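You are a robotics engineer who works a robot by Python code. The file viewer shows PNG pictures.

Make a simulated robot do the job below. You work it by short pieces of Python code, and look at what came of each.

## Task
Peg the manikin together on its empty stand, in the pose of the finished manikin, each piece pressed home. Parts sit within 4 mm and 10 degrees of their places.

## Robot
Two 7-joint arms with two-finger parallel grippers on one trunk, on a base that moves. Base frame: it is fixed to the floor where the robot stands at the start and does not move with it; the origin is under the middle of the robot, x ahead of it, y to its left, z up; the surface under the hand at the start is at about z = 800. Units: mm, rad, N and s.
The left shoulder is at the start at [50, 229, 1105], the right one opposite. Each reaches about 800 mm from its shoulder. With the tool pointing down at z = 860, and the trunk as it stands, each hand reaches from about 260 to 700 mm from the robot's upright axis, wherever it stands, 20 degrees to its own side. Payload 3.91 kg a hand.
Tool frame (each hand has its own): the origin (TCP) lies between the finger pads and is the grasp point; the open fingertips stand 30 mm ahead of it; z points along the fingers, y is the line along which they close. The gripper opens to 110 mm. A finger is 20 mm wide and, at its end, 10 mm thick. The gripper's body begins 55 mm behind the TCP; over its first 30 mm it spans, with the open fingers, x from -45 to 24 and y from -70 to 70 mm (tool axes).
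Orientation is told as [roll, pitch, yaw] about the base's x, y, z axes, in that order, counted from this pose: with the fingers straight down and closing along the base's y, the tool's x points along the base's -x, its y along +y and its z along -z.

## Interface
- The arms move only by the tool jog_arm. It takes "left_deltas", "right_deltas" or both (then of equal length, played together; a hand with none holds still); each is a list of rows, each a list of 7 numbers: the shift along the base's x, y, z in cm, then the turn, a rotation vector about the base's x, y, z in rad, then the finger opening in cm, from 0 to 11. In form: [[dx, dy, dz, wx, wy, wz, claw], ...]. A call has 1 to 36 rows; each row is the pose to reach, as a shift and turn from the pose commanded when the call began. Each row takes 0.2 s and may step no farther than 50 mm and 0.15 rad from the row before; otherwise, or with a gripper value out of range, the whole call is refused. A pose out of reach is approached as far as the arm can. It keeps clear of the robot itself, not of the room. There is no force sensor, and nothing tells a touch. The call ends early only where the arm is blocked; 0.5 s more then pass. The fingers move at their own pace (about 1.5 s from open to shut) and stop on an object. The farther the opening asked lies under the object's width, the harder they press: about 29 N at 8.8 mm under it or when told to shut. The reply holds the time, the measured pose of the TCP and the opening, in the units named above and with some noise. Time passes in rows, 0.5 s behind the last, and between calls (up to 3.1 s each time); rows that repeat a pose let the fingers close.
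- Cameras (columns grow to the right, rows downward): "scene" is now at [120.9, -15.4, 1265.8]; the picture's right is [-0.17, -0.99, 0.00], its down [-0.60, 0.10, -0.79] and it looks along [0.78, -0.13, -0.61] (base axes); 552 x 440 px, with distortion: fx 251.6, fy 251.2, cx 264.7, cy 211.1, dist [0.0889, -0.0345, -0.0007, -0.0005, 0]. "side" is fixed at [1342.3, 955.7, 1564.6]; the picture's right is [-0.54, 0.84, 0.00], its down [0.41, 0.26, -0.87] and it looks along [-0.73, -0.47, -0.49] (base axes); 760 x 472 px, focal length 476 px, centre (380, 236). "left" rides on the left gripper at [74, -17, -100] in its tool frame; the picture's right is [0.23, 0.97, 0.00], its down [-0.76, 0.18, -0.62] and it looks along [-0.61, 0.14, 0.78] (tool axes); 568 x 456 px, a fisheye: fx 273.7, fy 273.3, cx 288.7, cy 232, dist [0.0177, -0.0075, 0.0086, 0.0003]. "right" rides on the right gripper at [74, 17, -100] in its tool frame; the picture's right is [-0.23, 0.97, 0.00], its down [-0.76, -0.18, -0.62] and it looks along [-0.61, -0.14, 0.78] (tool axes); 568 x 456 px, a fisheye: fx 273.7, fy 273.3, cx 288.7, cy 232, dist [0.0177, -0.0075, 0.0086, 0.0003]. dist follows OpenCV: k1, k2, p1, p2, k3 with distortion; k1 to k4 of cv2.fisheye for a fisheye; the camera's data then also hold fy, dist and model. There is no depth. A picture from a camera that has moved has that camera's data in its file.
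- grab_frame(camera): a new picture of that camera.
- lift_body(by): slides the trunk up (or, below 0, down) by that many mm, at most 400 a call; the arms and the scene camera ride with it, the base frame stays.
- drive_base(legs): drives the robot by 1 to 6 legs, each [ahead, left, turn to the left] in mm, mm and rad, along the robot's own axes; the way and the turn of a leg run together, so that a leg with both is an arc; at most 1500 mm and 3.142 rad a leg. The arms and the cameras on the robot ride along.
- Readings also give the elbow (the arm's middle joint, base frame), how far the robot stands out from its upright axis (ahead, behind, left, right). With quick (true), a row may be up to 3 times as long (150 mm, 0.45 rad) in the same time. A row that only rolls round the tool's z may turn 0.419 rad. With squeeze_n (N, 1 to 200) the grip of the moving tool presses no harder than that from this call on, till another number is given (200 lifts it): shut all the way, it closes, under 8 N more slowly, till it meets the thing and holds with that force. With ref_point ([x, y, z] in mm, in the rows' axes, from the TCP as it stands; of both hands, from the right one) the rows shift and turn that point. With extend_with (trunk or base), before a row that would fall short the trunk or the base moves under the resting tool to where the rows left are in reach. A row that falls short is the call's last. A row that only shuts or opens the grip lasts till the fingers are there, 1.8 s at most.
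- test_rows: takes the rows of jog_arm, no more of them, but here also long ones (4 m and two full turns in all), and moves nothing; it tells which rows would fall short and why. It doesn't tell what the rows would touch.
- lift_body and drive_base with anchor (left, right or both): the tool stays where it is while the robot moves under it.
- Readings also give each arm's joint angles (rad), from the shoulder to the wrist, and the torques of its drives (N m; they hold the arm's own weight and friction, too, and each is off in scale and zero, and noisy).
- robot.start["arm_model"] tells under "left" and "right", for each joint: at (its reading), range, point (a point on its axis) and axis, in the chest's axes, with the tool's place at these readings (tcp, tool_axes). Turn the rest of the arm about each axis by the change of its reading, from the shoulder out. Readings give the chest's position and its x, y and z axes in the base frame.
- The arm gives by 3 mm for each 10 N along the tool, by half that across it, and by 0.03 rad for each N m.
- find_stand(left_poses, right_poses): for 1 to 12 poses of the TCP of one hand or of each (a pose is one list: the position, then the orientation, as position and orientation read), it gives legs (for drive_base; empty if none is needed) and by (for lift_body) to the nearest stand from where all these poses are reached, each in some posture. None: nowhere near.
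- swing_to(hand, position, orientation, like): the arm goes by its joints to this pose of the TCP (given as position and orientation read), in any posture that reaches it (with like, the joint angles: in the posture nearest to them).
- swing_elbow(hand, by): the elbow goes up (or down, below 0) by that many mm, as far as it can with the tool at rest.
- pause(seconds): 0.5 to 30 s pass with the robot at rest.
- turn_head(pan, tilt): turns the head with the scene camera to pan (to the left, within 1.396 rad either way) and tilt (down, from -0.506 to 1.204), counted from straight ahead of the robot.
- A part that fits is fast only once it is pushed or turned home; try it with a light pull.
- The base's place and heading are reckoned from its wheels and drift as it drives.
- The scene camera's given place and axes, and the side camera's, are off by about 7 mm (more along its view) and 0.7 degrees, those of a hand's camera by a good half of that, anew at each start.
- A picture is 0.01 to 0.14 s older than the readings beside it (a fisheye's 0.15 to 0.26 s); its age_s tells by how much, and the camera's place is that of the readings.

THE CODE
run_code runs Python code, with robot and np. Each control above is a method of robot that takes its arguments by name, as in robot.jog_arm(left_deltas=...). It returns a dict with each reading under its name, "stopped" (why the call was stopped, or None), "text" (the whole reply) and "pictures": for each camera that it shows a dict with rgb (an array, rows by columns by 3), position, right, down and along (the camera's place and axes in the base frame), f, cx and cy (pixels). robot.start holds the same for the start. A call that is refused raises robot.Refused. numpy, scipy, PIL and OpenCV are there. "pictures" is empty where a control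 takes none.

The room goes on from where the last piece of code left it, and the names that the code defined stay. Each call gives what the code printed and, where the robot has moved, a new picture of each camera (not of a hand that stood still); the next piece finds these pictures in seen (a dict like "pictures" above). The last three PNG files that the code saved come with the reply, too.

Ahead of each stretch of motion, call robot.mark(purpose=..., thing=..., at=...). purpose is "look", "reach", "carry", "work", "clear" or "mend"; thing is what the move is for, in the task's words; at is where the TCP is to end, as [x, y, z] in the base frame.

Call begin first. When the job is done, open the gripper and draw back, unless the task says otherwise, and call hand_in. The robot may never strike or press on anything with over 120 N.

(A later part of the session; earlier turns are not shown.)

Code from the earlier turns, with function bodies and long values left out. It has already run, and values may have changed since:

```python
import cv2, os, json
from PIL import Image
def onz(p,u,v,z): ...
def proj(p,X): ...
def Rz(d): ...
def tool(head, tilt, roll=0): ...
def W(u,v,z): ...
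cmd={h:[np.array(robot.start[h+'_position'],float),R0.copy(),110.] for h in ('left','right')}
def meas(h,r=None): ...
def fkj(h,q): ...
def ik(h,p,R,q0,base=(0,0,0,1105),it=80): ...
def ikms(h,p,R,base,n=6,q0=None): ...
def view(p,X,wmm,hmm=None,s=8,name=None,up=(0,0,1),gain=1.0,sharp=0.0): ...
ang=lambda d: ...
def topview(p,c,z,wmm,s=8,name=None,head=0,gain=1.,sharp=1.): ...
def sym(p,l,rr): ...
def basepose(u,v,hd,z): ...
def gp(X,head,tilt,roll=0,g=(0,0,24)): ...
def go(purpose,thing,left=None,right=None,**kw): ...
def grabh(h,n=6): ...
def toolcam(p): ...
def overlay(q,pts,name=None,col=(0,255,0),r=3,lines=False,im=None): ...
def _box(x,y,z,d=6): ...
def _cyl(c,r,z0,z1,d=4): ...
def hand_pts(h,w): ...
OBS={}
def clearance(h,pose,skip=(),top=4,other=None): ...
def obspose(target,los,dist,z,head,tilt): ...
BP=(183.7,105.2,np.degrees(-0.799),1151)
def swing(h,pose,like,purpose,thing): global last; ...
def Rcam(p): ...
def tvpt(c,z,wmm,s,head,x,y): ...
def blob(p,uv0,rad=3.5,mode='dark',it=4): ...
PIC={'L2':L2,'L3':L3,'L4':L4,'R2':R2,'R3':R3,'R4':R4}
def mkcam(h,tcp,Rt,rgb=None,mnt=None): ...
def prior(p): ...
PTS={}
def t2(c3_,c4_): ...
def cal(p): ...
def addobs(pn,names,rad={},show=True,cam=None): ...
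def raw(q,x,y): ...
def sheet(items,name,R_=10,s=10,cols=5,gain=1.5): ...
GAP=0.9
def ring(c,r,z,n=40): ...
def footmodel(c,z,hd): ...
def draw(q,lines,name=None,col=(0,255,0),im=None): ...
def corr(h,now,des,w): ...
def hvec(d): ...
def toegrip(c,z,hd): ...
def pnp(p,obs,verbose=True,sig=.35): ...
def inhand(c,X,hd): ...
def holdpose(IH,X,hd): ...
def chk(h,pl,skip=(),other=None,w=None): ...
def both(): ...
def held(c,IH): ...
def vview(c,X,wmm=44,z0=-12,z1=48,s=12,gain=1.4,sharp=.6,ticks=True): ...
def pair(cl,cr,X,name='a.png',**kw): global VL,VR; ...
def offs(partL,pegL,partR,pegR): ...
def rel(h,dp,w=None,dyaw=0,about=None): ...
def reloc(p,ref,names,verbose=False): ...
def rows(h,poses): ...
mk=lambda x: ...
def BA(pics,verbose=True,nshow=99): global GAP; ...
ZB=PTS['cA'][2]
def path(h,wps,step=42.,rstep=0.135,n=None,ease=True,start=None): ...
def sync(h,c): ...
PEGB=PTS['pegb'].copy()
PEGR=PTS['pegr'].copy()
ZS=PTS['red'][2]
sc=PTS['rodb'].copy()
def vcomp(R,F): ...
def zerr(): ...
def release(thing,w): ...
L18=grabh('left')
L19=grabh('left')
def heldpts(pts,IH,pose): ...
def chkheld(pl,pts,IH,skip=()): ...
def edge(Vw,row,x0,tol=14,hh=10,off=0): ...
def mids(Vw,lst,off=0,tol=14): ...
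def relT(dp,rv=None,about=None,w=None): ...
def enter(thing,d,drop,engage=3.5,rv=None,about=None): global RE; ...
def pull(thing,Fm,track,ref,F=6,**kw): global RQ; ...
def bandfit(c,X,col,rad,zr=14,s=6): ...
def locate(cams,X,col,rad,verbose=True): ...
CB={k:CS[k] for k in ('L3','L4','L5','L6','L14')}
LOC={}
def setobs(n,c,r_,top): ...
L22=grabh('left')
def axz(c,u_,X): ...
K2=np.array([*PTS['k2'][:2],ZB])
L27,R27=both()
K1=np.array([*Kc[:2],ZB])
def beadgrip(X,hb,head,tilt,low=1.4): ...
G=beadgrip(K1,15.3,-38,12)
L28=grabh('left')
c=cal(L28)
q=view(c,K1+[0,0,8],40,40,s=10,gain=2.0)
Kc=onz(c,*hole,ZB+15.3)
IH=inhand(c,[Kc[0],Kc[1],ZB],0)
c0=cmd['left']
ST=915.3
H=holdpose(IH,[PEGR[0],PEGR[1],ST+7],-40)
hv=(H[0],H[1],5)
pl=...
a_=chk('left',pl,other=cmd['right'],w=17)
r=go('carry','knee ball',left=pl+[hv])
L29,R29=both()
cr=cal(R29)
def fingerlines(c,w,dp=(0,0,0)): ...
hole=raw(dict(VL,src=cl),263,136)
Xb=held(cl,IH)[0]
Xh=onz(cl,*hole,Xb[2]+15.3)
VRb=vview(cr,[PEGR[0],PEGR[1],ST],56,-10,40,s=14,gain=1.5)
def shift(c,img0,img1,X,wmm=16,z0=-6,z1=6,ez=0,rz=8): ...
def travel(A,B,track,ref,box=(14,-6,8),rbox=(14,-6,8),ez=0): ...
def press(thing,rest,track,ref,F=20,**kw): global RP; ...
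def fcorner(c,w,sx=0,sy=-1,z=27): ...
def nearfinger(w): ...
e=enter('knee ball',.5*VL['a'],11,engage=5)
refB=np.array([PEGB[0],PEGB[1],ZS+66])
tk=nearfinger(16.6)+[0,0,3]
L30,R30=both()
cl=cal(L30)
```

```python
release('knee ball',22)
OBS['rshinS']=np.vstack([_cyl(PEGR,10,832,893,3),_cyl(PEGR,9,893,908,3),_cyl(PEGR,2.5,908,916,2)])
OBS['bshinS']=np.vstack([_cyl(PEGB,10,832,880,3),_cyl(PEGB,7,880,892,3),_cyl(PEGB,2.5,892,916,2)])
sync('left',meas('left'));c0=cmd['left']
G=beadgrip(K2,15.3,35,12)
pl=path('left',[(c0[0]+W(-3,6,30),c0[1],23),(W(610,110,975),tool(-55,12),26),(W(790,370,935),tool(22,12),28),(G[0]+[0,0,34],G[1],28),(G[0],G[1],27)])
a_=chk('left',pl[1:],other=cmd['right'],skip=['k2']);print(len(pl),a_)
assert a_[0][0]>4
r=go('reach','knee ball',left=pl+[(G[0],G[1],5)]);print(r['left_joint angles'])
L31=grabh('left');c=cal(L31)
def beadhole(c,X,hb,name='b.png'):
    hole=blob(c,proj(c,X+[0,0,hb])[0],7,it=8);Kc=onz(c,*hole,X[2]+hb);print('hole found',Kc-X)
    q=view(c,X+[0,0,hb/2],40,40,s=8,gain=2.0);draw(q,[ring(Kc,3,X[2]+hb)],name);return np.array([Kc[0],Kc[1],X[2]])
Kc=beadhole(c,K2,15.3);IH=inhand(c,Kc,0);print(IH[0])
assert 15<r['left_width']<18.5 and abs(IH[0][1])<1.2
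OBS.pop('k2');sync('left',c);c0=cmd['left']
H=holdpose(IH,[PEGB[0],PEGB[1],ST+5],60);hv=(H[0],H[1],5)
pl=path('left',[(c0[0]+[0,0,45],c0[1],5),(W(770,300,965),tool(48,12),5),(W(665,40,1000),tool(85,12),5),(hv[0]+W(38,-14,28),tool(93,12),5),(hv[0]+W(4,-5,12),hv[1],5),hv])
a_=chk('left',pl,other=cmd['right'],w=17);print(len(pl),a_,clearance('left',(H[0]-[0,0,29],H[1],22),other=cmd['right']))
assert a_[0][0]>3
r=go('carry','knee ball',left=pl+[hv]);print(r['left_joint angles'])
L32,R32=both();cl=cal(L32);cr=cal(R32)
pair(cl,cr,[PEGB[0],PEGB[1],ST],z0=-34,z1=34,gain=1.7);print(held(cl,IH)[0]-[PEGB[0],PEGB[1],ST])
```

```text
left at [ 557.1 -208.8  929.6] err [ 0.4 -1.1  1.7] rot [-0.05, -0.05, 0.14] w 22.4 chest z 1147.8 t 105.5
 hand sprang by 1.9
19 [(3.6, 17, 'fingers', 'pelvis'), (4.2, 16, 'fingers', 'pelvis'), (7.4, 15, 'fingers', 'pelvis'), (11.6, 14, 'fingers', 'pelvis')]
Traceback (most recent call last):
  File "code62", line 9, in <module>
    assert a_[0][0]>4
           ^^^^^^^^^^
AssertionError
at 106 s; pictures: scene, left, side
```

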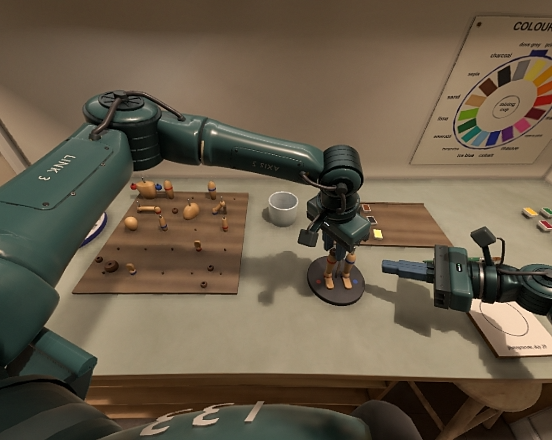

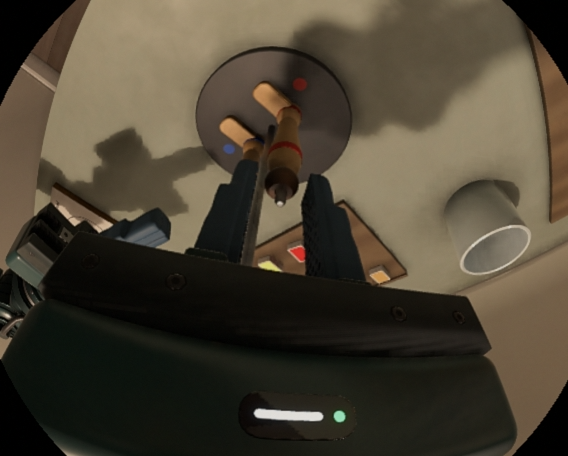

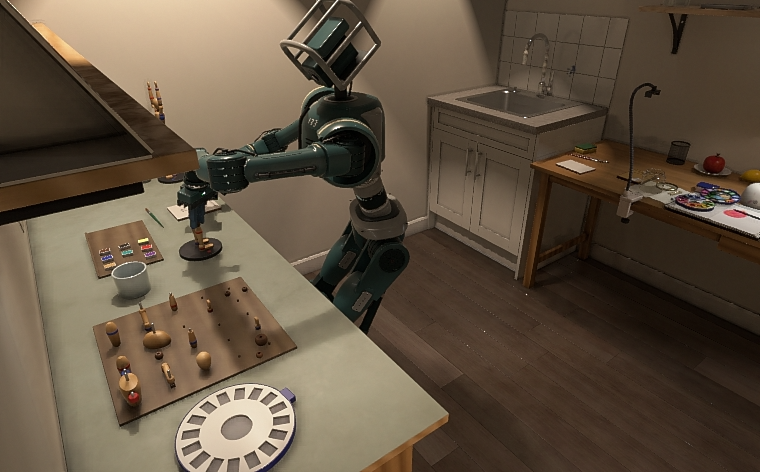

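```python
e_=_cyl((0,0),30,806,843,3);e_[:,1]*=20/30;OBS['pelvis']=e_@Rz(-33).T+W(828,366,0)
a_=chk('left',pl[1:],other=cmd['right'],skip=['k2']);print(len(pl),a_)
assert a_[0][0]>4
r=go('reach','knee ball',left=pl+[(G[0],G[1],5)]);print(r['left_joint angles'])
L31=grabh('left');c=cal(L31)
def beadhole(c,X,hb,name='b.png'):
    hole=blob(c,proj(c,X+[0,0,hb])[0],7,it=8);Kc=onz(c,*hole,X[2]+hb);print('hole found',Kc-X)
    q=view(c,X+[0,0,hb/2],40,40,s=8,gain=2.0);draw(q,[ring(Kc,3,X[2]+hb)],name);return np.array([Kc[0],Kc[1],X[2]])
Kc=beadhole(c,K2,15.3);IH=inhand(c,Kc,0);print(IH[0])
assert 15<r['left_width']<18.5 and abs(IH[0][1])<1.2
OBS.pop('k2');sync('left',c);c0=cmd['left']
H=holdpose(IH,[PEGB[0],PEGB[1],ST+5],60);hv=(H[0],H[1],5)
pl=path('left',[(c0[0]+[0,0,45],c0[1],5),(W(770,300,965),tool(48,12),5),(W(665,40,1020),tool(85,12),5),(hv[0]+W(38,-14,36),tool(93,12),5),(hv[0]+W(4,-5,12),hv[1],5),hv])
a_=chk('left',pl,other=cmd['right'],w=17);print(len(pl),a_,clearance('left',(H[0]-[0,0,29],H[1],22),other=cmd['right']))
assert a_[0][0]>3
r=go('carry','knee ball',left=pl+[hv]);print(r['left_joint angles'])
L32,R32=both();cl=cal(L32);cr=cal(R32)
pair(cl,cr,[PEGB[0],PEGB[1],ST],z0=-34,z1=34,gain=1.7);print(held(cl,IH)[0]-[PEGB[0],PEGB[1],ST])
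```

```text
19 [(8.4, 17, 'fingers', 'pelvis'), (9.0, 16, 'fingers', 'pelvis'), (12.4, 15, 'fingers', 'pelvis'), (16.4, 14, 'fingers', 'pelvis')]
left at [925.7  88.  838.5] err [-0.3  2.5 -0.4] rot [-0.0, 0.1, 0.08] w 17.1 chest z 1147.2 t 110.0
[1.497, 0.956, -1.902, 1.031, -1.62, 1.201, -1.602]
hole found [-0.1  1.8 15.3]
[ 1.6 -0.  33.5]
18 [(5.2, 17, 'fingers', 'rod'), (6.7, 16, 'fingers', 'rod'), (13.9, 15, 'fingers', 'rod'), (15.6, 0, 'fingers', 'pelvis')] [(4.8, 'fingers', 'bshinS'), (5.9, 'fingers', 'rod'), (9.3, 'body', 'rod'), (16.4, 'fingers', 'rshinS')]
left at [ 544.6 -259.7  951.1] err [ 0.2 -3.  -2.3] rot [-0.03, -0.06, -0.33] w 17.1 chest z 1149.1 t 113.9
[1.66, 0.003, -1.785, 0.998, -1.325, 1.641, 0.283]
views: centre columns 264.0 792.0 row 408 sight 101.5 47.6
[-0.1 -2.9  2.1]
at 114 s; pictures: scene, left, side, b.png, a.png
```

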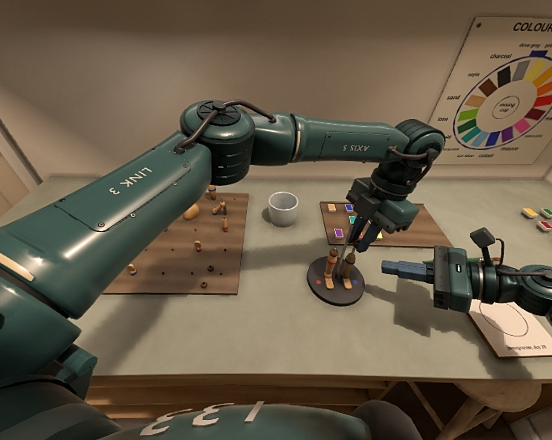

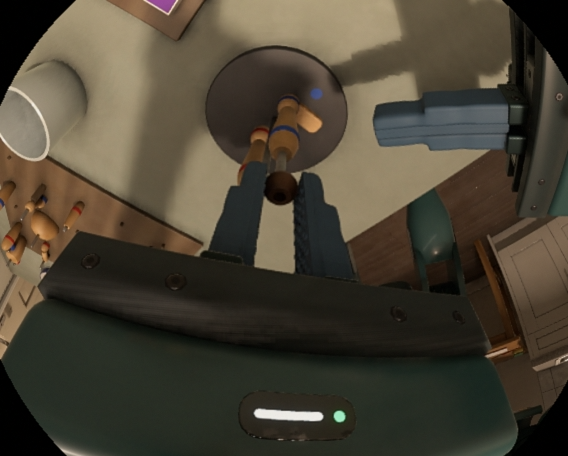

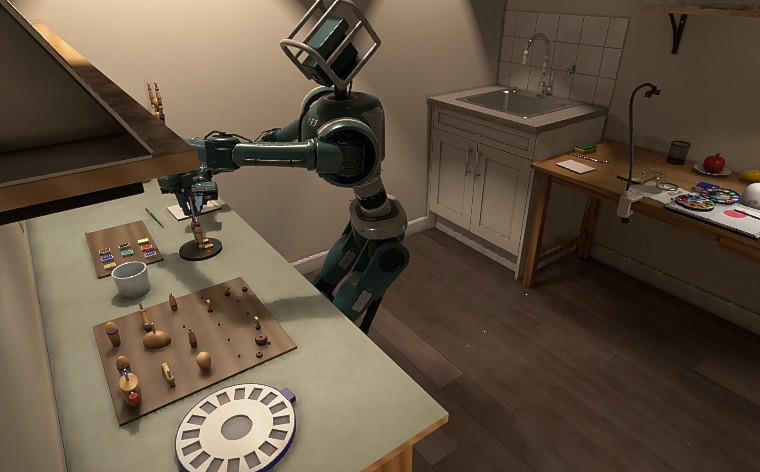

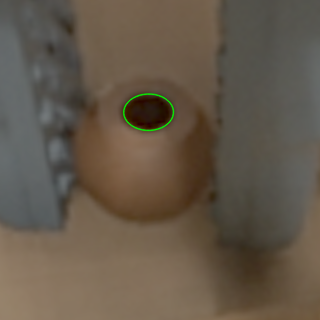

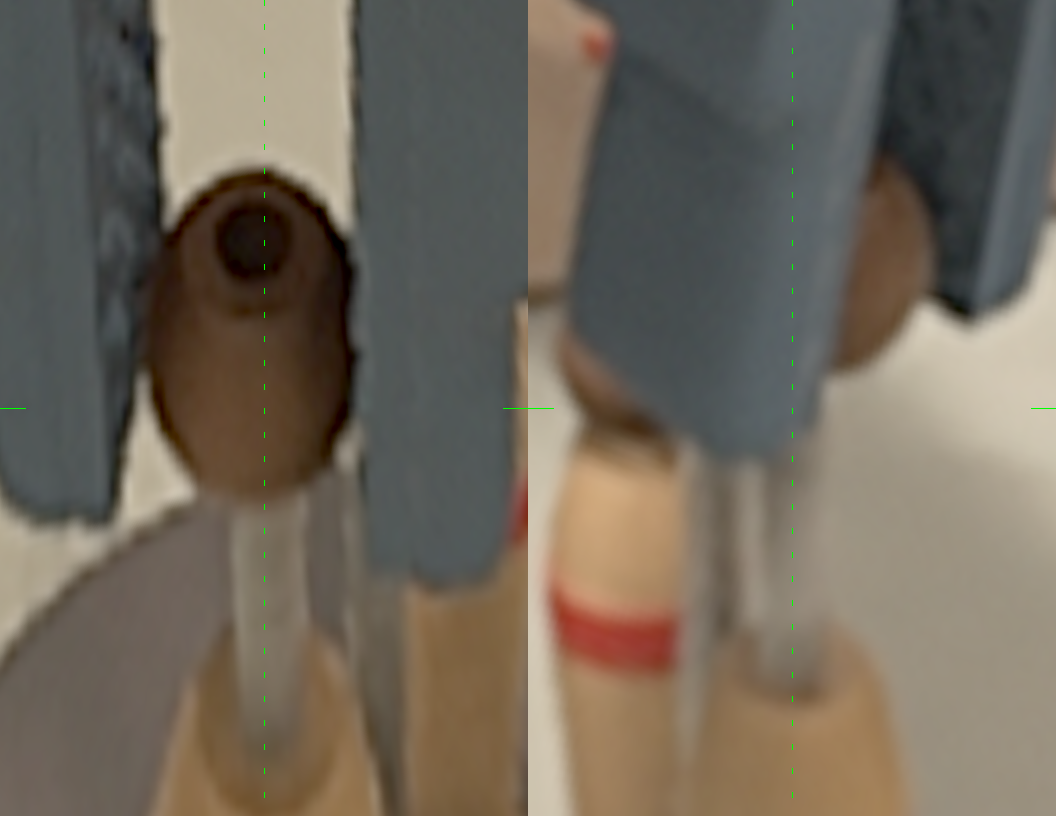

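```python
d=offs(252.5,269.5,826,792);print(d)
a=rel('left',-d+[0,0,1.5])
r=go('carry','knee ball',left=[a,a,a])
L33,R33=both();cl=cal(L33);cr=cal(R33)
pair(cl,cr,[PEGB[0],PEGB[1],ST],z0=-30,z1=30,gain=1.7);print(held(cl,IH)[0]-[PEGB[0],PEGB[1],ST])
```

```text
[-0.5 -4.7  0. ]
left at [ 546.  -254.8  951.7] err [ 1.1 -2.8 -3.2] rot [-0.03, -0.06, -0.33] w 17.1 chest z 1149.1 t 114.6
views: centre columns 264.0 792.0 row 360 sight 103.1 47.6
[1.2 3.  3.1]
at 115 s; pictures: scene, left, side, a.png
```

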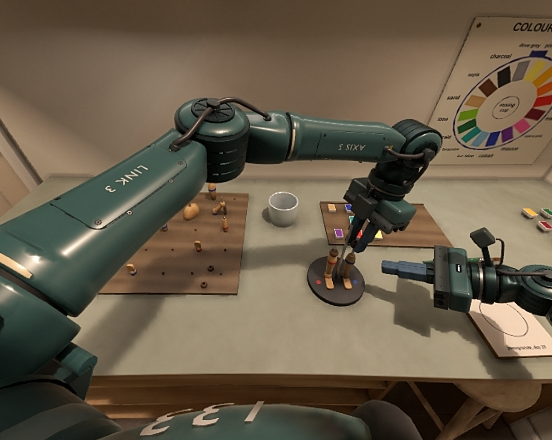

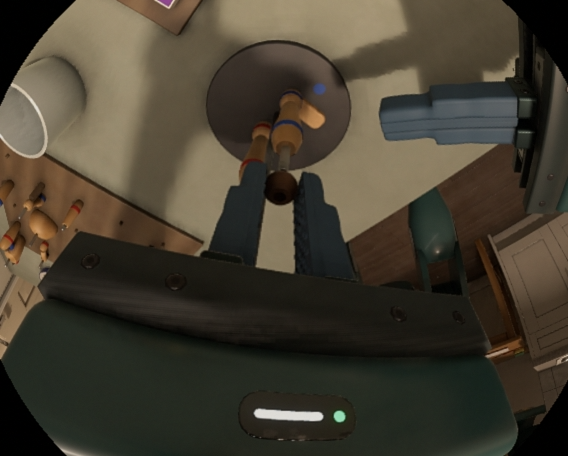

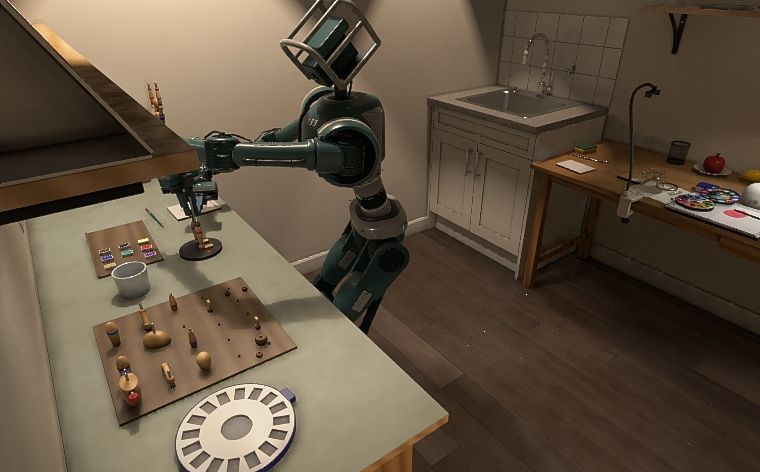

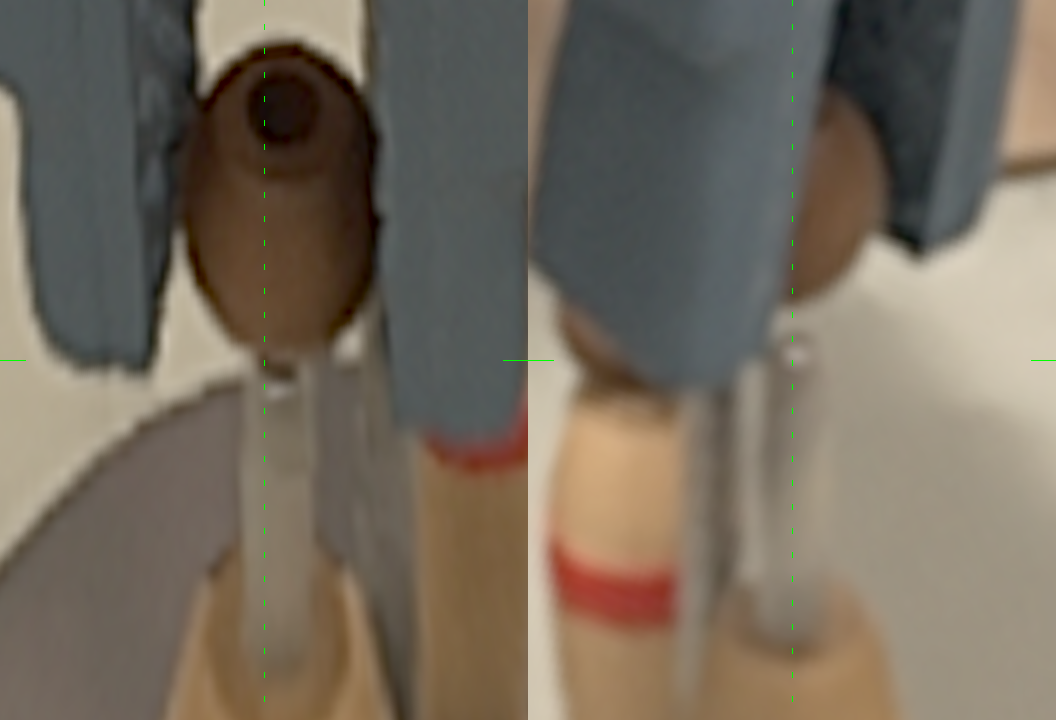

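```python
def enter(thing,d,drop,engage=3.5,rv=None,about=None):
    global RE,LE
    e0=zerr();f=lambda z,k=1: relT(-d*k+[0,0,-z],None if rv is None else np.array(rv)*k,about)
    pl=[]
    if drop>9 or np.linalg.norm(d)>3.5: pl+=[f(max(drop-3,0)*.5,.7)]
    pl+=[f(max(drop-3,0)),f(drop-.5),f(drop+engage-.3),f(drop+engage),f(drop+engage)]
    r=go('work',thing,left=pl);e=zerr()-e0;print(' entry lag',e,r['left_joint torques']);RE=grabh('right',4);LE=grabh('left',3);return e
def press(thing,rest,track,ref,F=20,**kw):
    global RP,LP
    R=cmd['left'][1];z0=meas('left')[0][2];k=vcomp(R,1)
    n=max(1,int(np.ceil(rest/7)))
    pl=[rel('left',[0,0,-rest*(i+1)/n]) for i in range(n)]+[rel('left',k*F*q+[0,0,-rest]) for q in (.7,1,1)]
    r=go('work',thing,left=pl);RP=grabh('right',4);LP=grabh('left',3)
    dz,qual=travel(RE,RP,track,ref,ez=-round(rest),**kw);dh=meas('left')[0][2]-z0
    use=dz if (qual>.9 and abs(dz-dh)<3) else dh
    Fm=(rest-k[2]*F+use)/-k[2];print(' pressed: part',round(dz,1),'hand',round(dh,1),'of',round(-rest,1),'force about',round(Fm),r['left_joint torques'])
    return Fm,use
def pull(thing,Fm,track,ref,F=7,**kw):
    global RQ,LQ
    R=cmd['left'][1];zp=meas('left')[0][2];k=vcomp(R,1);a=rel('left',-k*(Fm+F))
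    r=go('work',thing,left=[rel('left',-k*Fm),a,a,a]);RQ=grabh('right',4);LQ=grabh('left',3)
    print(' pull: hand rose',round(meas('left')[0][2]-zp,1),r['left_joint torques'])
    return travel(RP,RQ,track,ref,**kw)[0]
d=offs(283,279,783,795);print(d)
e=enter('knee ball',d,5.4,engage=5)
nR=VR['n'];tk=np.array([PEGB[0],PEGB[1],ST+.8-5+7.6])+6*nR;refB=np.array([PEGB[0],PEGB[1],ZS+64])+8*nR
if e[2]<2.2:
    Fm,dz=press('knee ball',18.3,tk,refB,F=19,box=(12,-6,10),rbox=(10,-7,7))
    if 12<Fm<32: up=pull('knee ball',Fm,tk+[0,0,dz],refB,box=(12,-6,10),rbox=(10,-7,7))
cr=cal(RP);ims=[vview(dict(cr,rgb=x['rgb']),[PEGB[0],PEGB[1],ST],30,-44,8,s=10,gain=1.7)['im'] for x in (RE,RP,RQ)]
cl=cal(LP);ims2=[vview(dict(cl,rgb=x['rgb']),[PEGB[0],PEGB[1],ST],30,-34,8,s=10,gain=1.7)['im'] for x in (LE,LP,LQ)]
Image.fromarray(np.vstack([np.hstack(ims),np.hstack(ims2)])).save('a.png')
```

```text
[-0.   1.5  0. ]
left at [ 546.3 -256.   942.5] err [ 1.4 -2.5 -2. ] rot [-0.03, -0.06, -0.33] w 17.1 chest z 1149.1 t 115.7
 entry lag [0.3 0.3 1.2] [16.7, 0.9, 5.44, -2.03, -0.09, 0.2, 0.08]
left at [ 545.3 -255.7  925.2] err [ 0.5 -2.8  4.6] rot [0.04, -0.17, -0.19] w 17.1 chest z 1149.9 t 117.0
  part (0.92, -17.82, 0.99) reference (0.64, -0.28, 0.99) -> moved up -17.54
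 pressed: part -17.5 hand -17.3 of -18.3 force about 22 [10.87, 0.59, 1.87, -1.91, -0.36, -0.01, 0.04]
left at [ 544.5 -256.1  926.8] err [-0.4 -2.3 -2.2] rot [-0.01, -0.23, -0.2] w 17.1 chest z 1148.4 t 117.9
 pull: hand rose 1.6 [16.9, 0.99, 5.64, -1.92, -0.08, 0.31, 0.04]
  part (-0.36, 1.88, 1.0) reference (-0.36, 0.05, 0.99) -> moved up 1.83
at 118 s; pictures: scene, left, side, a.png
```

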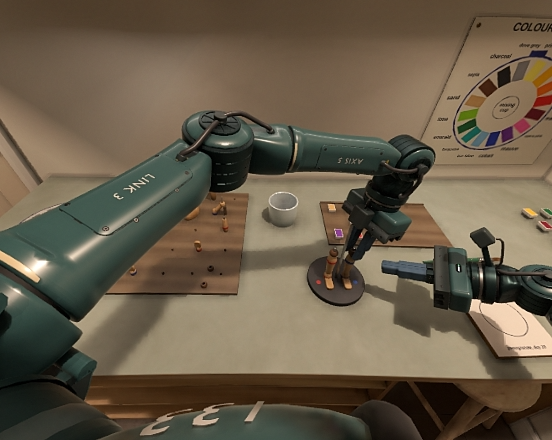

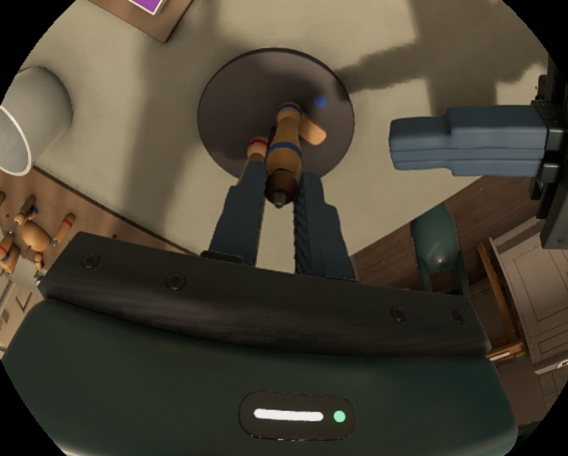

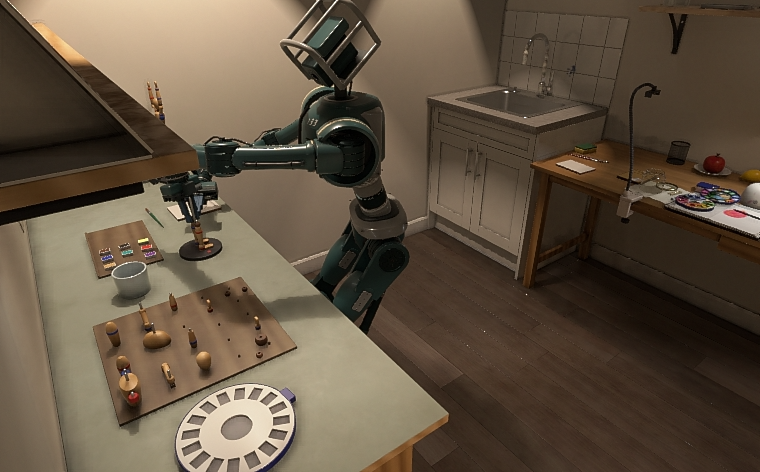

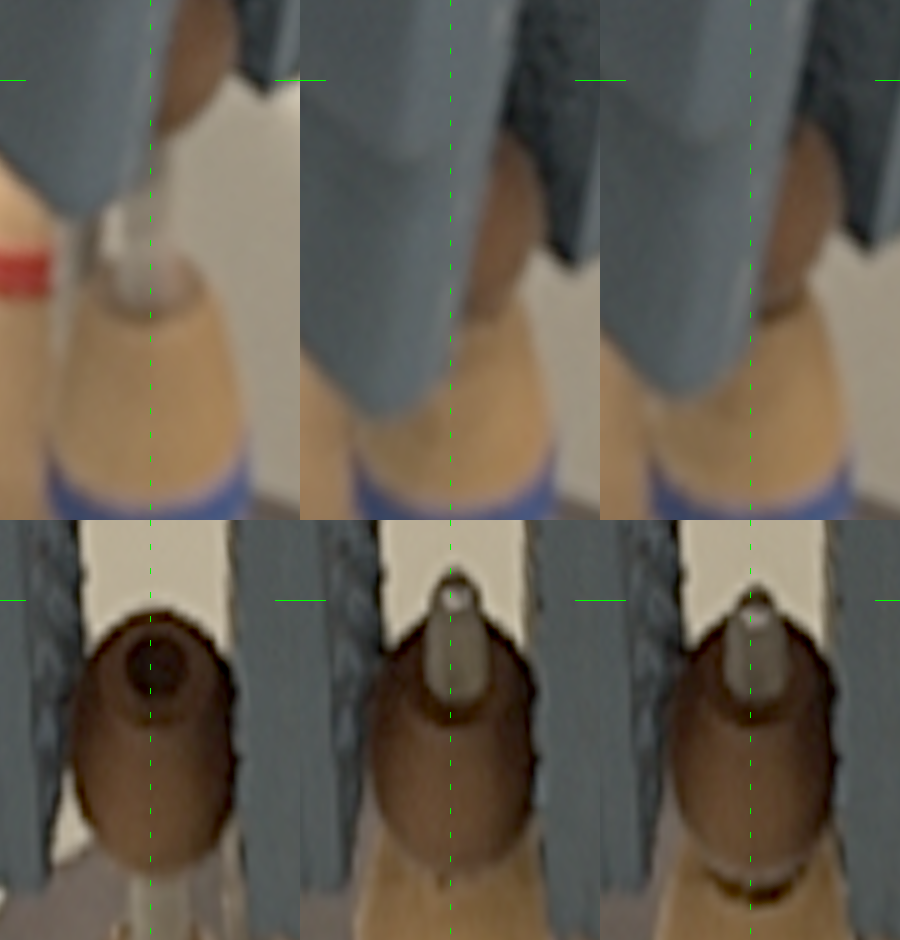

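```python
up_=[rel('left',[0,0,z]) for z in (9,19,23)];dn=[rel('left',[0,0,z]) for z in (21,17,9,3,3)]
r=go('mend','knee ball',left=up_+dn);RE=grabh('right',4);LE=grabh('left',3)
tk2=tk+[0,0,-17.5+4.9]
Fm,dz=press('knee ball',4.9,tk2,refB,F=32,box=(12,-6,10),rbox=(10,-7,7))
up=pull('knee ball',Fm,tk2+[0,0,dz],refB,F=5,box=(12,-6,10),rbox=(10,-7,7))
cr=cal(RP);ims=[vview(dict(cr,rgb=x['rgb']),[PEGB[0],PEGB[1],ST],30,-34,0,s=10,gain=1.7)['im'] for x in (RE,RP,RQ)]
cl=cal(LP);ims2=[vview(dict(cl,rgb=x['rgb']),[PEGB[0],PEGB[1],ST],30,-34,8,s=10,gain=1.7)['im'] for x in (LE,LP,LQ)]
Image.fromarray(np.vstack([np.hstack(ims),np.hstack(ims2)])).save('a.png')
```

```text
left at [ 544.8 -255.9  929.2] err [-0.1 -2.1 -2.8] rot [-0.01, -0.23, -0.2] w 17.1 chest z 1148.4 t 119.7
left at [ 544.1 -255.7  923.9] err [-0.7 -2.9  6.2] rot [-0.18, -0.24, -0.26] w 17.0 chest z 1149.0 t 120.6
  part (0.5, -6.19, 0.98) reference (0.72, -0.48, 0.99) -> moved up -5.71
 pressed: part -5.7 hand -5.3 of -4.9 force about 29 [9.67, -0.02, 1.66, -1.03, -0.04, -0.13, 0.08]
left at [ 544.7 -255.2  926.8] err [-0.2 -1.4 -1. ] rot [-0.02, -0.17, -0.24] w 17.0 chest z 1149.1 t 121.5
 pull: hand rose 2.9 [16.87, 0.7, 5.39, -1.83, 0.04, 0.38, 0.13]
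  part (-0.74, 2.24, 0.98) reference (-0.57, 0.32, 0.99) -> moved up 1.92
at 122 s; pictures: scene, side, a.png
```

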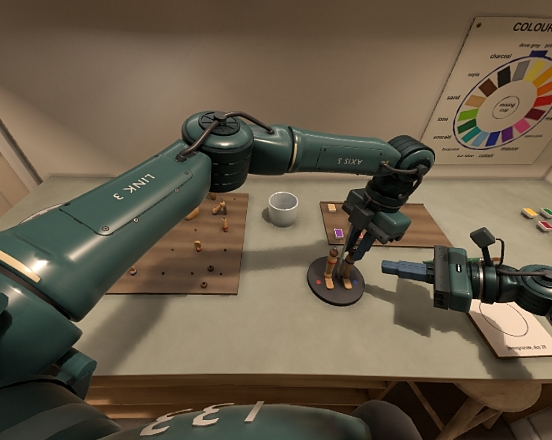

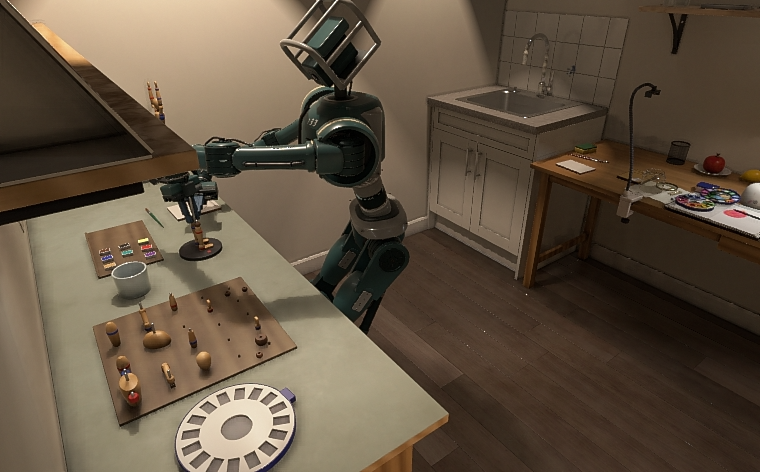

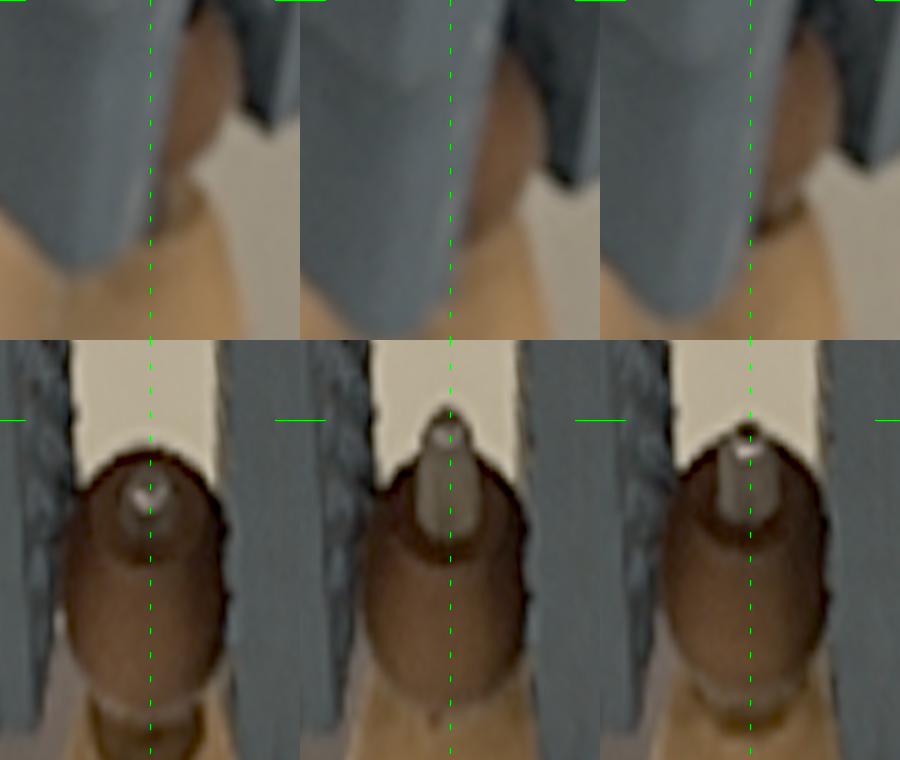

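```python
dn=rel('left',[0,0,-2.6])
r=go('clear','knee ball',left=[dn,(dn[0],dn[1],23)])
OBS['bshinS']=np.vstack([_cyl(PEGB,10,832,893,3),_cyl(PEGB,9,893,908,3),_cyl(PEGB,2.5,908,917,2)])
sync('left',meas('left'));c0=cmd['left']
CB['L22']=cal(L22);CB['L31']=cal(L31)
LOC['rthigh']=locate(CB,LOC['rthigh'],'red',11.8);LOC['bthigh']=locate(CB,LOC['bthigh'],'blue',11.6)
RT=np.array([*LOC['rthigh'][:2],ZB]);BT=np.array([*LOC['bthigh'][:2],ZB])
G=gp(RT+[0,0,47],-14,20,g=(-2,0,20))
pl=path('left',[(c0[0]+W(3,-8,28),c0[1],24),(c0[0]+W(45,-5,75),tool(85,12),28),(W(720,170,1010),tool(45,14),34),(W(870,420,945),tool(-8,19),38),(G[0]+W(-8,-1,38),G[1],38),(G[0],G[1],36)])
a_=chk('left',pl[1:],other=cmd['right'],skip=['rthigh']);print(len(pl),a_)
assert a_[0][0]>2.5
r=go('reach','red thigh',left=pl+[(G[0],G[1],10)]);print(r['left_joint angles'])
L34=grabh('left');c=cal(L34);IH=inhand(c,RT,0);print(IH[0])
Image.fromarray(vview(c,RT,50,-16,80,s=7)['im']).save('b.png')
```

```text
left at [ 545.3 -254.6  923.1] err [ 0.4 -0.8 -2.1] rot [-0.02, -0.17, -0.24] w 23.1 chest z 1149.1 t 122.2
[906.6 447.  851.4] [('L3', 20.4, np.float64(21.8)), ('L18', 40.9, np.float64(24.2)), ('L19', 40.4, np.float64(25.5)), ('L22', 14.0, np.float64(23.5))] [-0.1  0.  -0.2  0.2  0.4  0.1 -0.  -0.2]
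[904.2 311.8 850.5] [('L14', -67.8, np.float64(23.0)), ('L18', 14.8, np.float64(22.7)), ('L19', 13.9, np.float64(23.2)), ('L22', -47.9, np.float64(23.0)), ('L31', -32.2, np.float64(22.5))] [ 0.3 -0.2 -0.2  0.2  0.2  0.2 -0.4 -0.2  0.3 -0.1]
20 [(0.5, 16, 'fingers', 'chestb'), (0.5, 17, 'fingers', 'chestb'), (0.6, 18, 'fingers', 'chestb'), (11.1, 15, 'fingers', 'chestb')]
Traceback (most recent call last):
  File "code67", line 12, in <module>
    assert a_[0][0]>2.5
           ^^^^^^^^^^^^
AssertionError
at 122 s; pictures: scene, left, side
```

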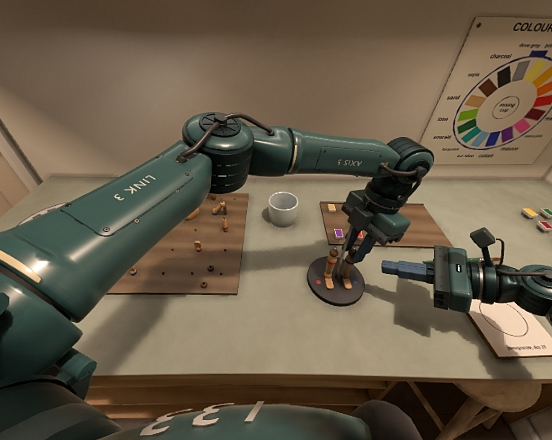

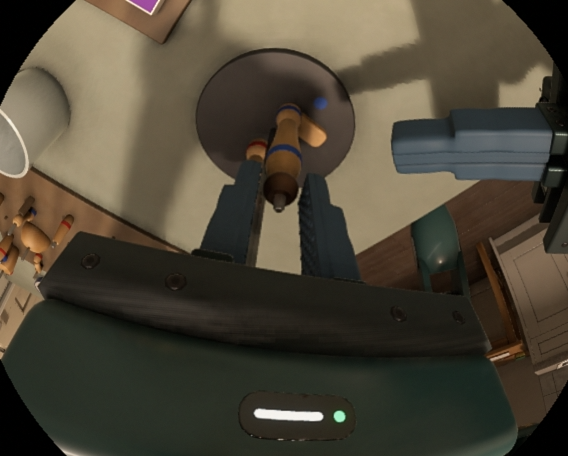

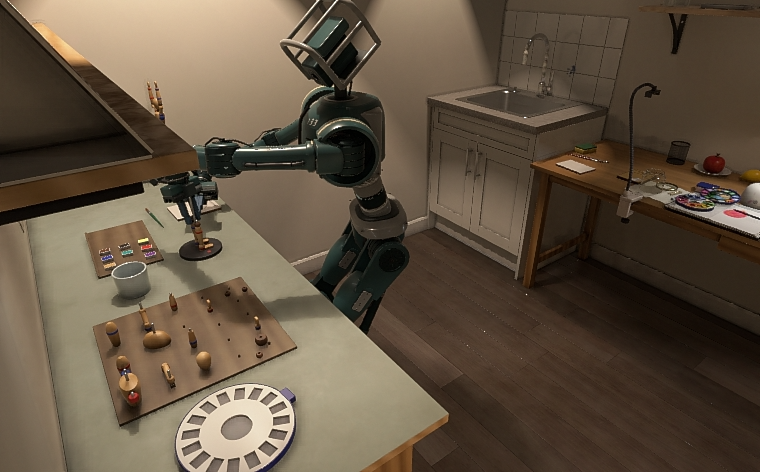

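```python
IT=[('L22',(473,243)),('L22',(431,204)),('L22',(497,227)),('L19',(556,266)),('L18',(548,240))]
PIC.update(L22=L22,L19=L19,L18=L18,L31=L31)
ims=[vview(CB[n],W(908,516,ZB),110,-12,95,s=5)['im'] for n in ('L22','L31')]
VC=[vview(CB[n],W(908,516,ZB),110,-12,95,s=5) for n in ('L22','L31')]
Image.fromarray(np.hstack(ims)).save('a.png');print([ang(v['a']) for v in VC])
for hd,tl in ((15,22),(25,22),(25,25),(35,25),(35,28),(45,30)):
    G=gp(RT+[0,0,47],hd,tl,g=(-2,0,20));q,e,m,el=ik('left',G[0],G[1],[1.4,.9,-1.6,1,-1.7,1.2,-1.6],BP)
    print(hd,tl,clearance('left',(*G,31),skip=['rthigh'],top=2),q,round(e,1))
```

```text
[31.3, 37.0]
15 22 [(0.7, 'fingers', 'chestb'), (14.6, 'fingers', 'chest')] [ 1.4  0.9 -1.6  0.8 -1.8  1.1 -2.1] 0.0
25 22 [(3.5, 'fingers', 'chestb'), (17.0, 'fingers', 'chest')] [ 1.4  0.8 -1.6  0.7 -1.9  1.2 -1.9] 0.0
25 25 [(3.4, 'fingers', 'chestb'), (16.6, 'fingers', 'chest')] [ 1.4  0.9 -1.7  0.8 -1.9  1.2 -1.9] 0.0
35 25 [(6.5, 'fingers', 'chestb'), (20.0, 'fingers', 'chest')] [ 1.4  0.8 -1.7  0.6 -1.9  1.2 -1.7] 0.0
35 28 [(6.2, 'fingers', 'chestb'), (19.7, 'fingers', 'chest')] [ 1.4  0.8 -1.7  0.7 -2.   1.2 -1.7] 0.0
45 30 [(8.8, 'fingers', 'chestb'), (23.5, 'cam', 'bthigh')] [ 1.4  0.7 -1.7  0.5 -2.   1.3 -1.6] 0.0
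at 122 s; pictures: a.png
```

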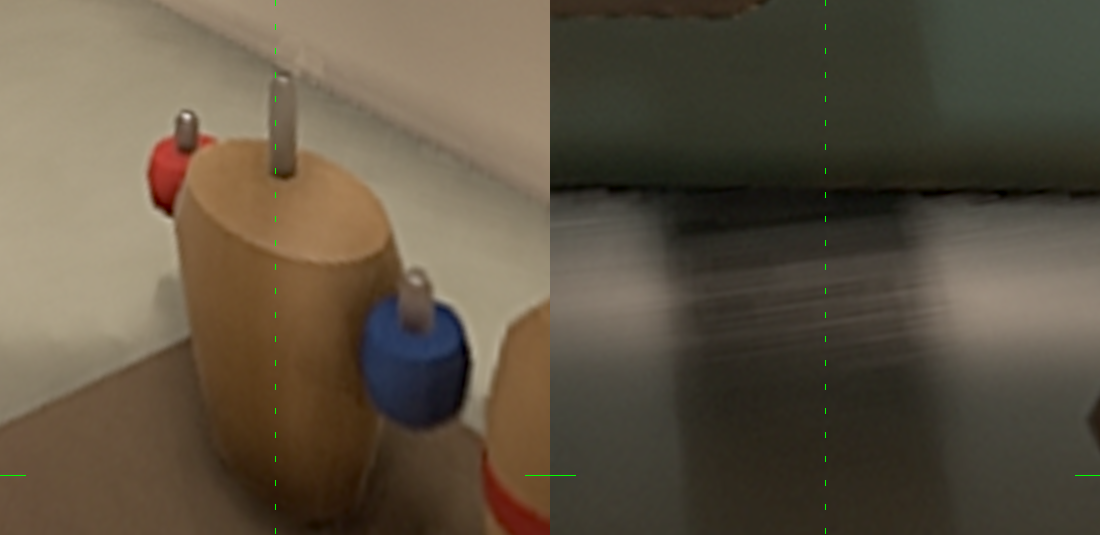

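```python
OBS['chestb']=_cyl(W(907.5,476.3,0),9.2,840,872,2);OBS['chestr']=_cyl(W(909,554,0),9.2,840,872,2)
G=gp(RT+[0,0,47],38,27,g=(-3,0,21))
pl=path('left',[(c0[0]+W(3,-8,28),c0[1],24),(c0[0]+W(45,-5,75),tool(88,13),28),(W(720,170,1010),tool(62,18),32),(W(860,390,945),tool(41,26),33),(G[0]-hvec(38)*14+[0,0,34],G[1],33),(G[0],G[1],32)])
a_=chk('left',pl[1:],other=cmd['right'],skip=['rthigh']);print(len(pl),a_)
assert a_[0][0]>3.5
r=go('reach','red thigh',left=pl+[(G[0],G[1],10)]);print(r['left_joint angles'])
L34=grabh('left');c=cal(L34);IH=inhand(c,RT,0);print(IH[0])
Image.fromarray(vview(c,RT,50,-16,80,s=6)['im']).save('b.png')
assert 19<r['left_width']<25 and abs(IH[0][1])<3
THIGH=np.vstack([_cyl((0,0),8.5,0,15,2),_cyl((0,0),12,15,68,3)])
OBS.pop('rthigh');sync('left',c);c0=cmd['left'];KT=916.3
H=holdpose(IH,[PEGR[0],PEGR[1],KT+9],-120);hv=(H[0]+W(-1,2,0),H[1],10)
pl=path('left',[(c0[0]+[0,0,22],c0[1],10),(c0[0]+W(-25,-25,85),tool(28,27),10),(W(740,230,1020),tool(-25,27),10),(hv[0]+W(-12,45,22),tool(-78,27),10),(hv[0]+[0,0,8],hv[1],10),hv])
a_,b_=chk('left',pl,other=cmd['right'],w=22),chkheld(pl,THIGH,IH);print(len(pl),a_,b_,clearance('left',(H[0]-[0,0,17],H[1],28),other=cmd['right']))
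assert a_[0][0]>3 and b_[0][0]>4
r=go('carry','red thigh',left=pl+[hv,hv]);print(r['left_joint angles'])
L35,R35=both();cl=cal(L35);cr=cal(R35)
pair(cl,cr,[PEGR[0],PEGR[1],KT],z0=-20,z1=62,gain=1.5);print(held(cl,IH)[0]-[PEGR[0],PEGR[1],KT])
```

```text
20 [(6.2, 18, 'fingers', 'chestb'), (7.1, 17, 'fingers', 'chestb'), (11.5, 16, 'fingers', 'chestb'), (20.7, 0, 'fingers', 'rod')]
left at [996.1  84.3 870.2] err [-0.9 -0.6 -0.2] rot [0.42, 0.13, -0.03] w 21.7 chest z 1150.6 t 127.1
[1.499, 0.73, -1.983, 0.644, -1.726, 1.189, -1.639]
[17.1 -0.1 62.7]
20 [(7.2, 0, 'fingers', 'chestb'), (8.3, 18, 'fingers', 'rod'), (8.3, 19, 'fingers', 'rod'), (11.8, 17, 'fingers', 'rod')] [(7.8, 18, 'rod'), (7.8, 19, 'rod'), (8.2, 0, 'chestb'), (10.0, 19, 'rshinS')] [(6.9, 'fingers', 'rod'), (28.3, 'fingers', 'rshinS'), (40.5, 'fingers', 'bshinS'), (59.2, 'body', 'rod')]
left at [ 556.8 -199.1  989.4] err [ 1.2 -1.   0.5] rot [0.03, 0.34, 0.02] w 21.7 chest z 1150.0 t 131.6
[1.831, 0.579, -1.847, 1.932, -1.752, 1.019, -2.34]
views: centre columns 264.0 792.0 row 744 sight -76.6 51.9
[0.3 1.4 9.3]
at 132 s; pictures: scene, left, side, b.png, a.png
```

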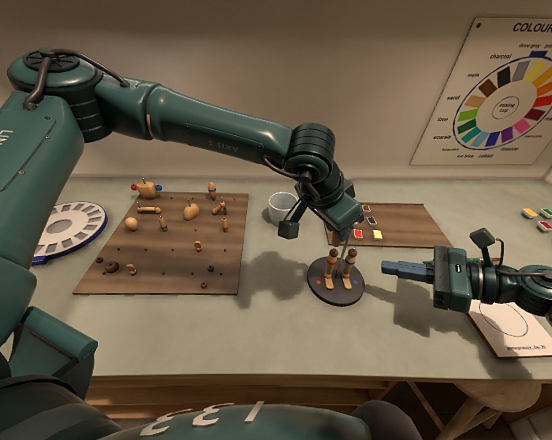

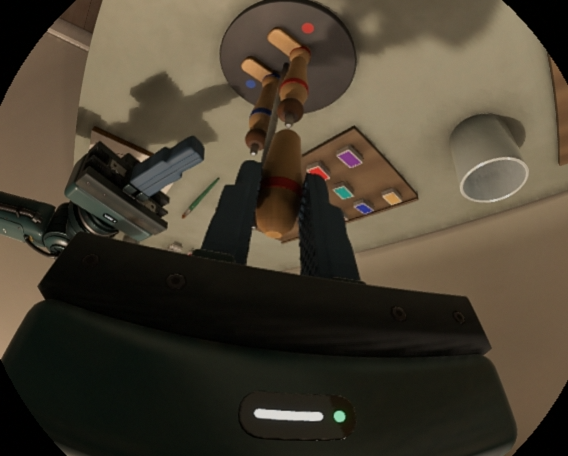

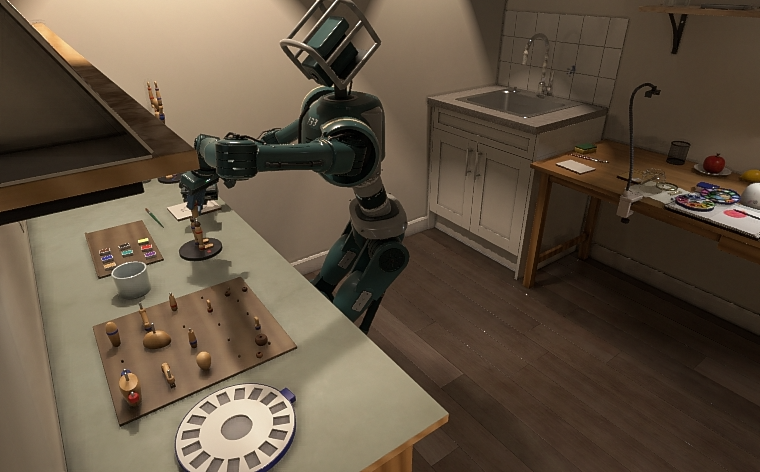

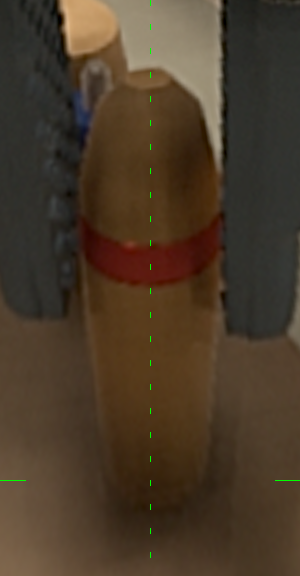

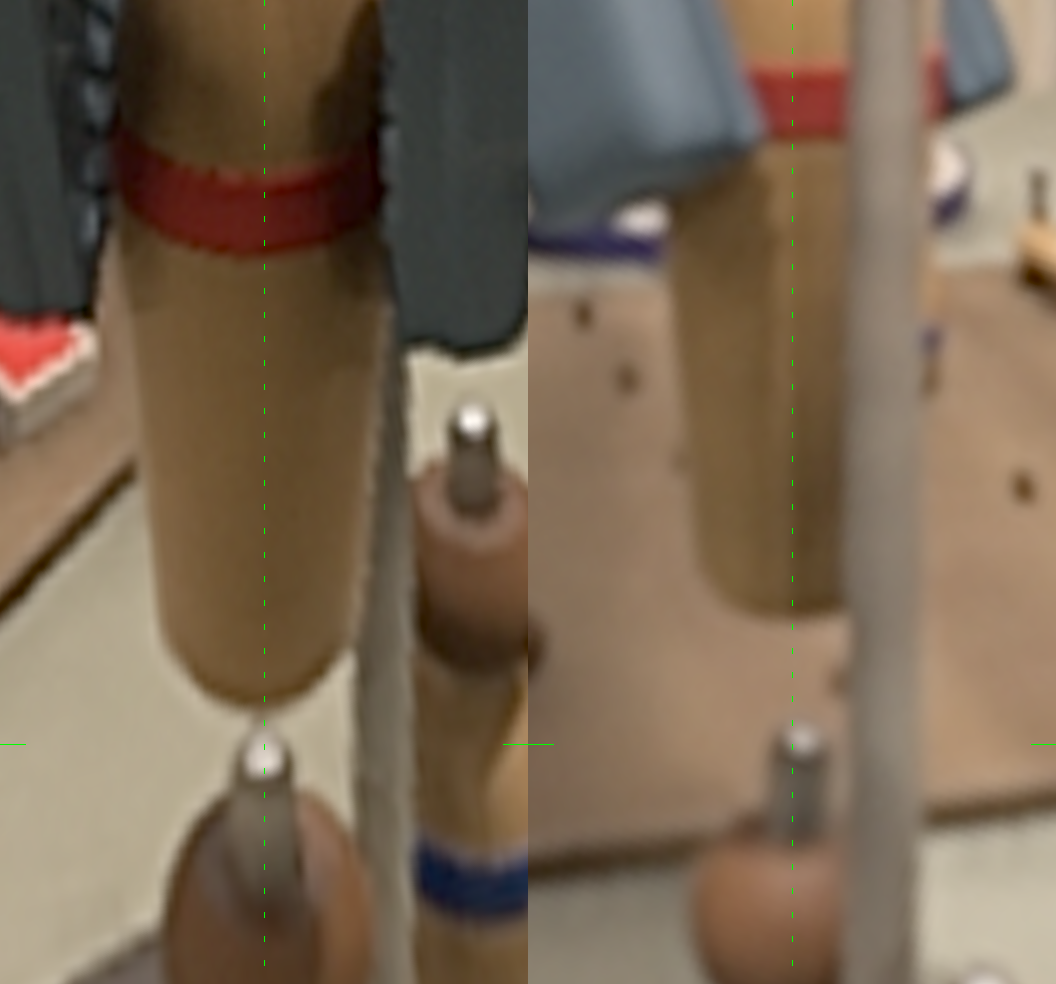

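```python
def strip(X,w,z0,z1,s=8,name='a.png',gain=1.6):
    cr=cal(RP);ims=[vview(dict(cr,rgb=x['rgb']),X,w,z0,z1,s=s,gain=gain)['im'] for x in (RE,RP,RQ)]
    Image.fromarray(np.hstack(ims+[vview(cal(LQ),X,w,z0,z1,s=s,gain=gain)['im']])).save(name)
d=offs(259,261.5,795,802.7);print(d)
e=enter('red thigh',d,11.5,engage=3.5)
nR=VR['n'];tk=np.array([PEGR[0],PEGR[1],KT-3.5+38])-8*nR;refB=np.array([PEGB[0],PEGB[1],KT-8])+2*nR
if e[2]<2.2:
    Fm,dz=press('red thigh',5,tk,refB,F=20,box=(14,-7,9),rbox=(14,-8,10))
    if 12<Fm<32: up=pull('red thigh',Fm,tk+[0,0,dz],refB,box=(14,-7,9),rbox=(14,-8,10))
strip([PEGR[0],PEGR[1],KT],32,-26,44)
```

```text
[-0.  1.  0.]
left at [ 557.  -200.2  975.9] err [ 1.4 -1.1  2. ] rot [0.03, 0.34, 0.14] w 21.7 chest z 1150.0 t 132.9
 entry lag [ 0.2 -0.1  1.5] [13.98, 0.38, 6.29, -1.49, -0.34, -0.31, 0.08]
left at [ 556.6 -199.9  971.9] err [0.8 0.4 8.4] rot [-0.45, 0.07, -0.1] w 21.7 chest z 1150.1 t 133.8
  part (0.83, -5.62, 1.0) reference (0.56, -0.61, 0.98) -> moved up -5.01
 pressed: part -5.0 hand -4.0 of -5 force about 20 [8.24, 0.28, 2.6, -0.83, 0.29, 0.22, 0.1]
left at [ 556.1 -199.7  971.7] err [ 0.5 -1.   1. ] rot [-0.24, 0.25, -0.07] w 21.7 chest z 1149.7 t 134.7
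 pull: hand rose -0.2 [14.11, 0.58, 7.23, -1.76, -0.21, -0.02, 0.13]
  part (-1.24, 1.11, 1.0) reference (-0.67, 0.65, 0.99) -> moved up 0.46
at 135 s; pictures: scene, left, side, a.png
```

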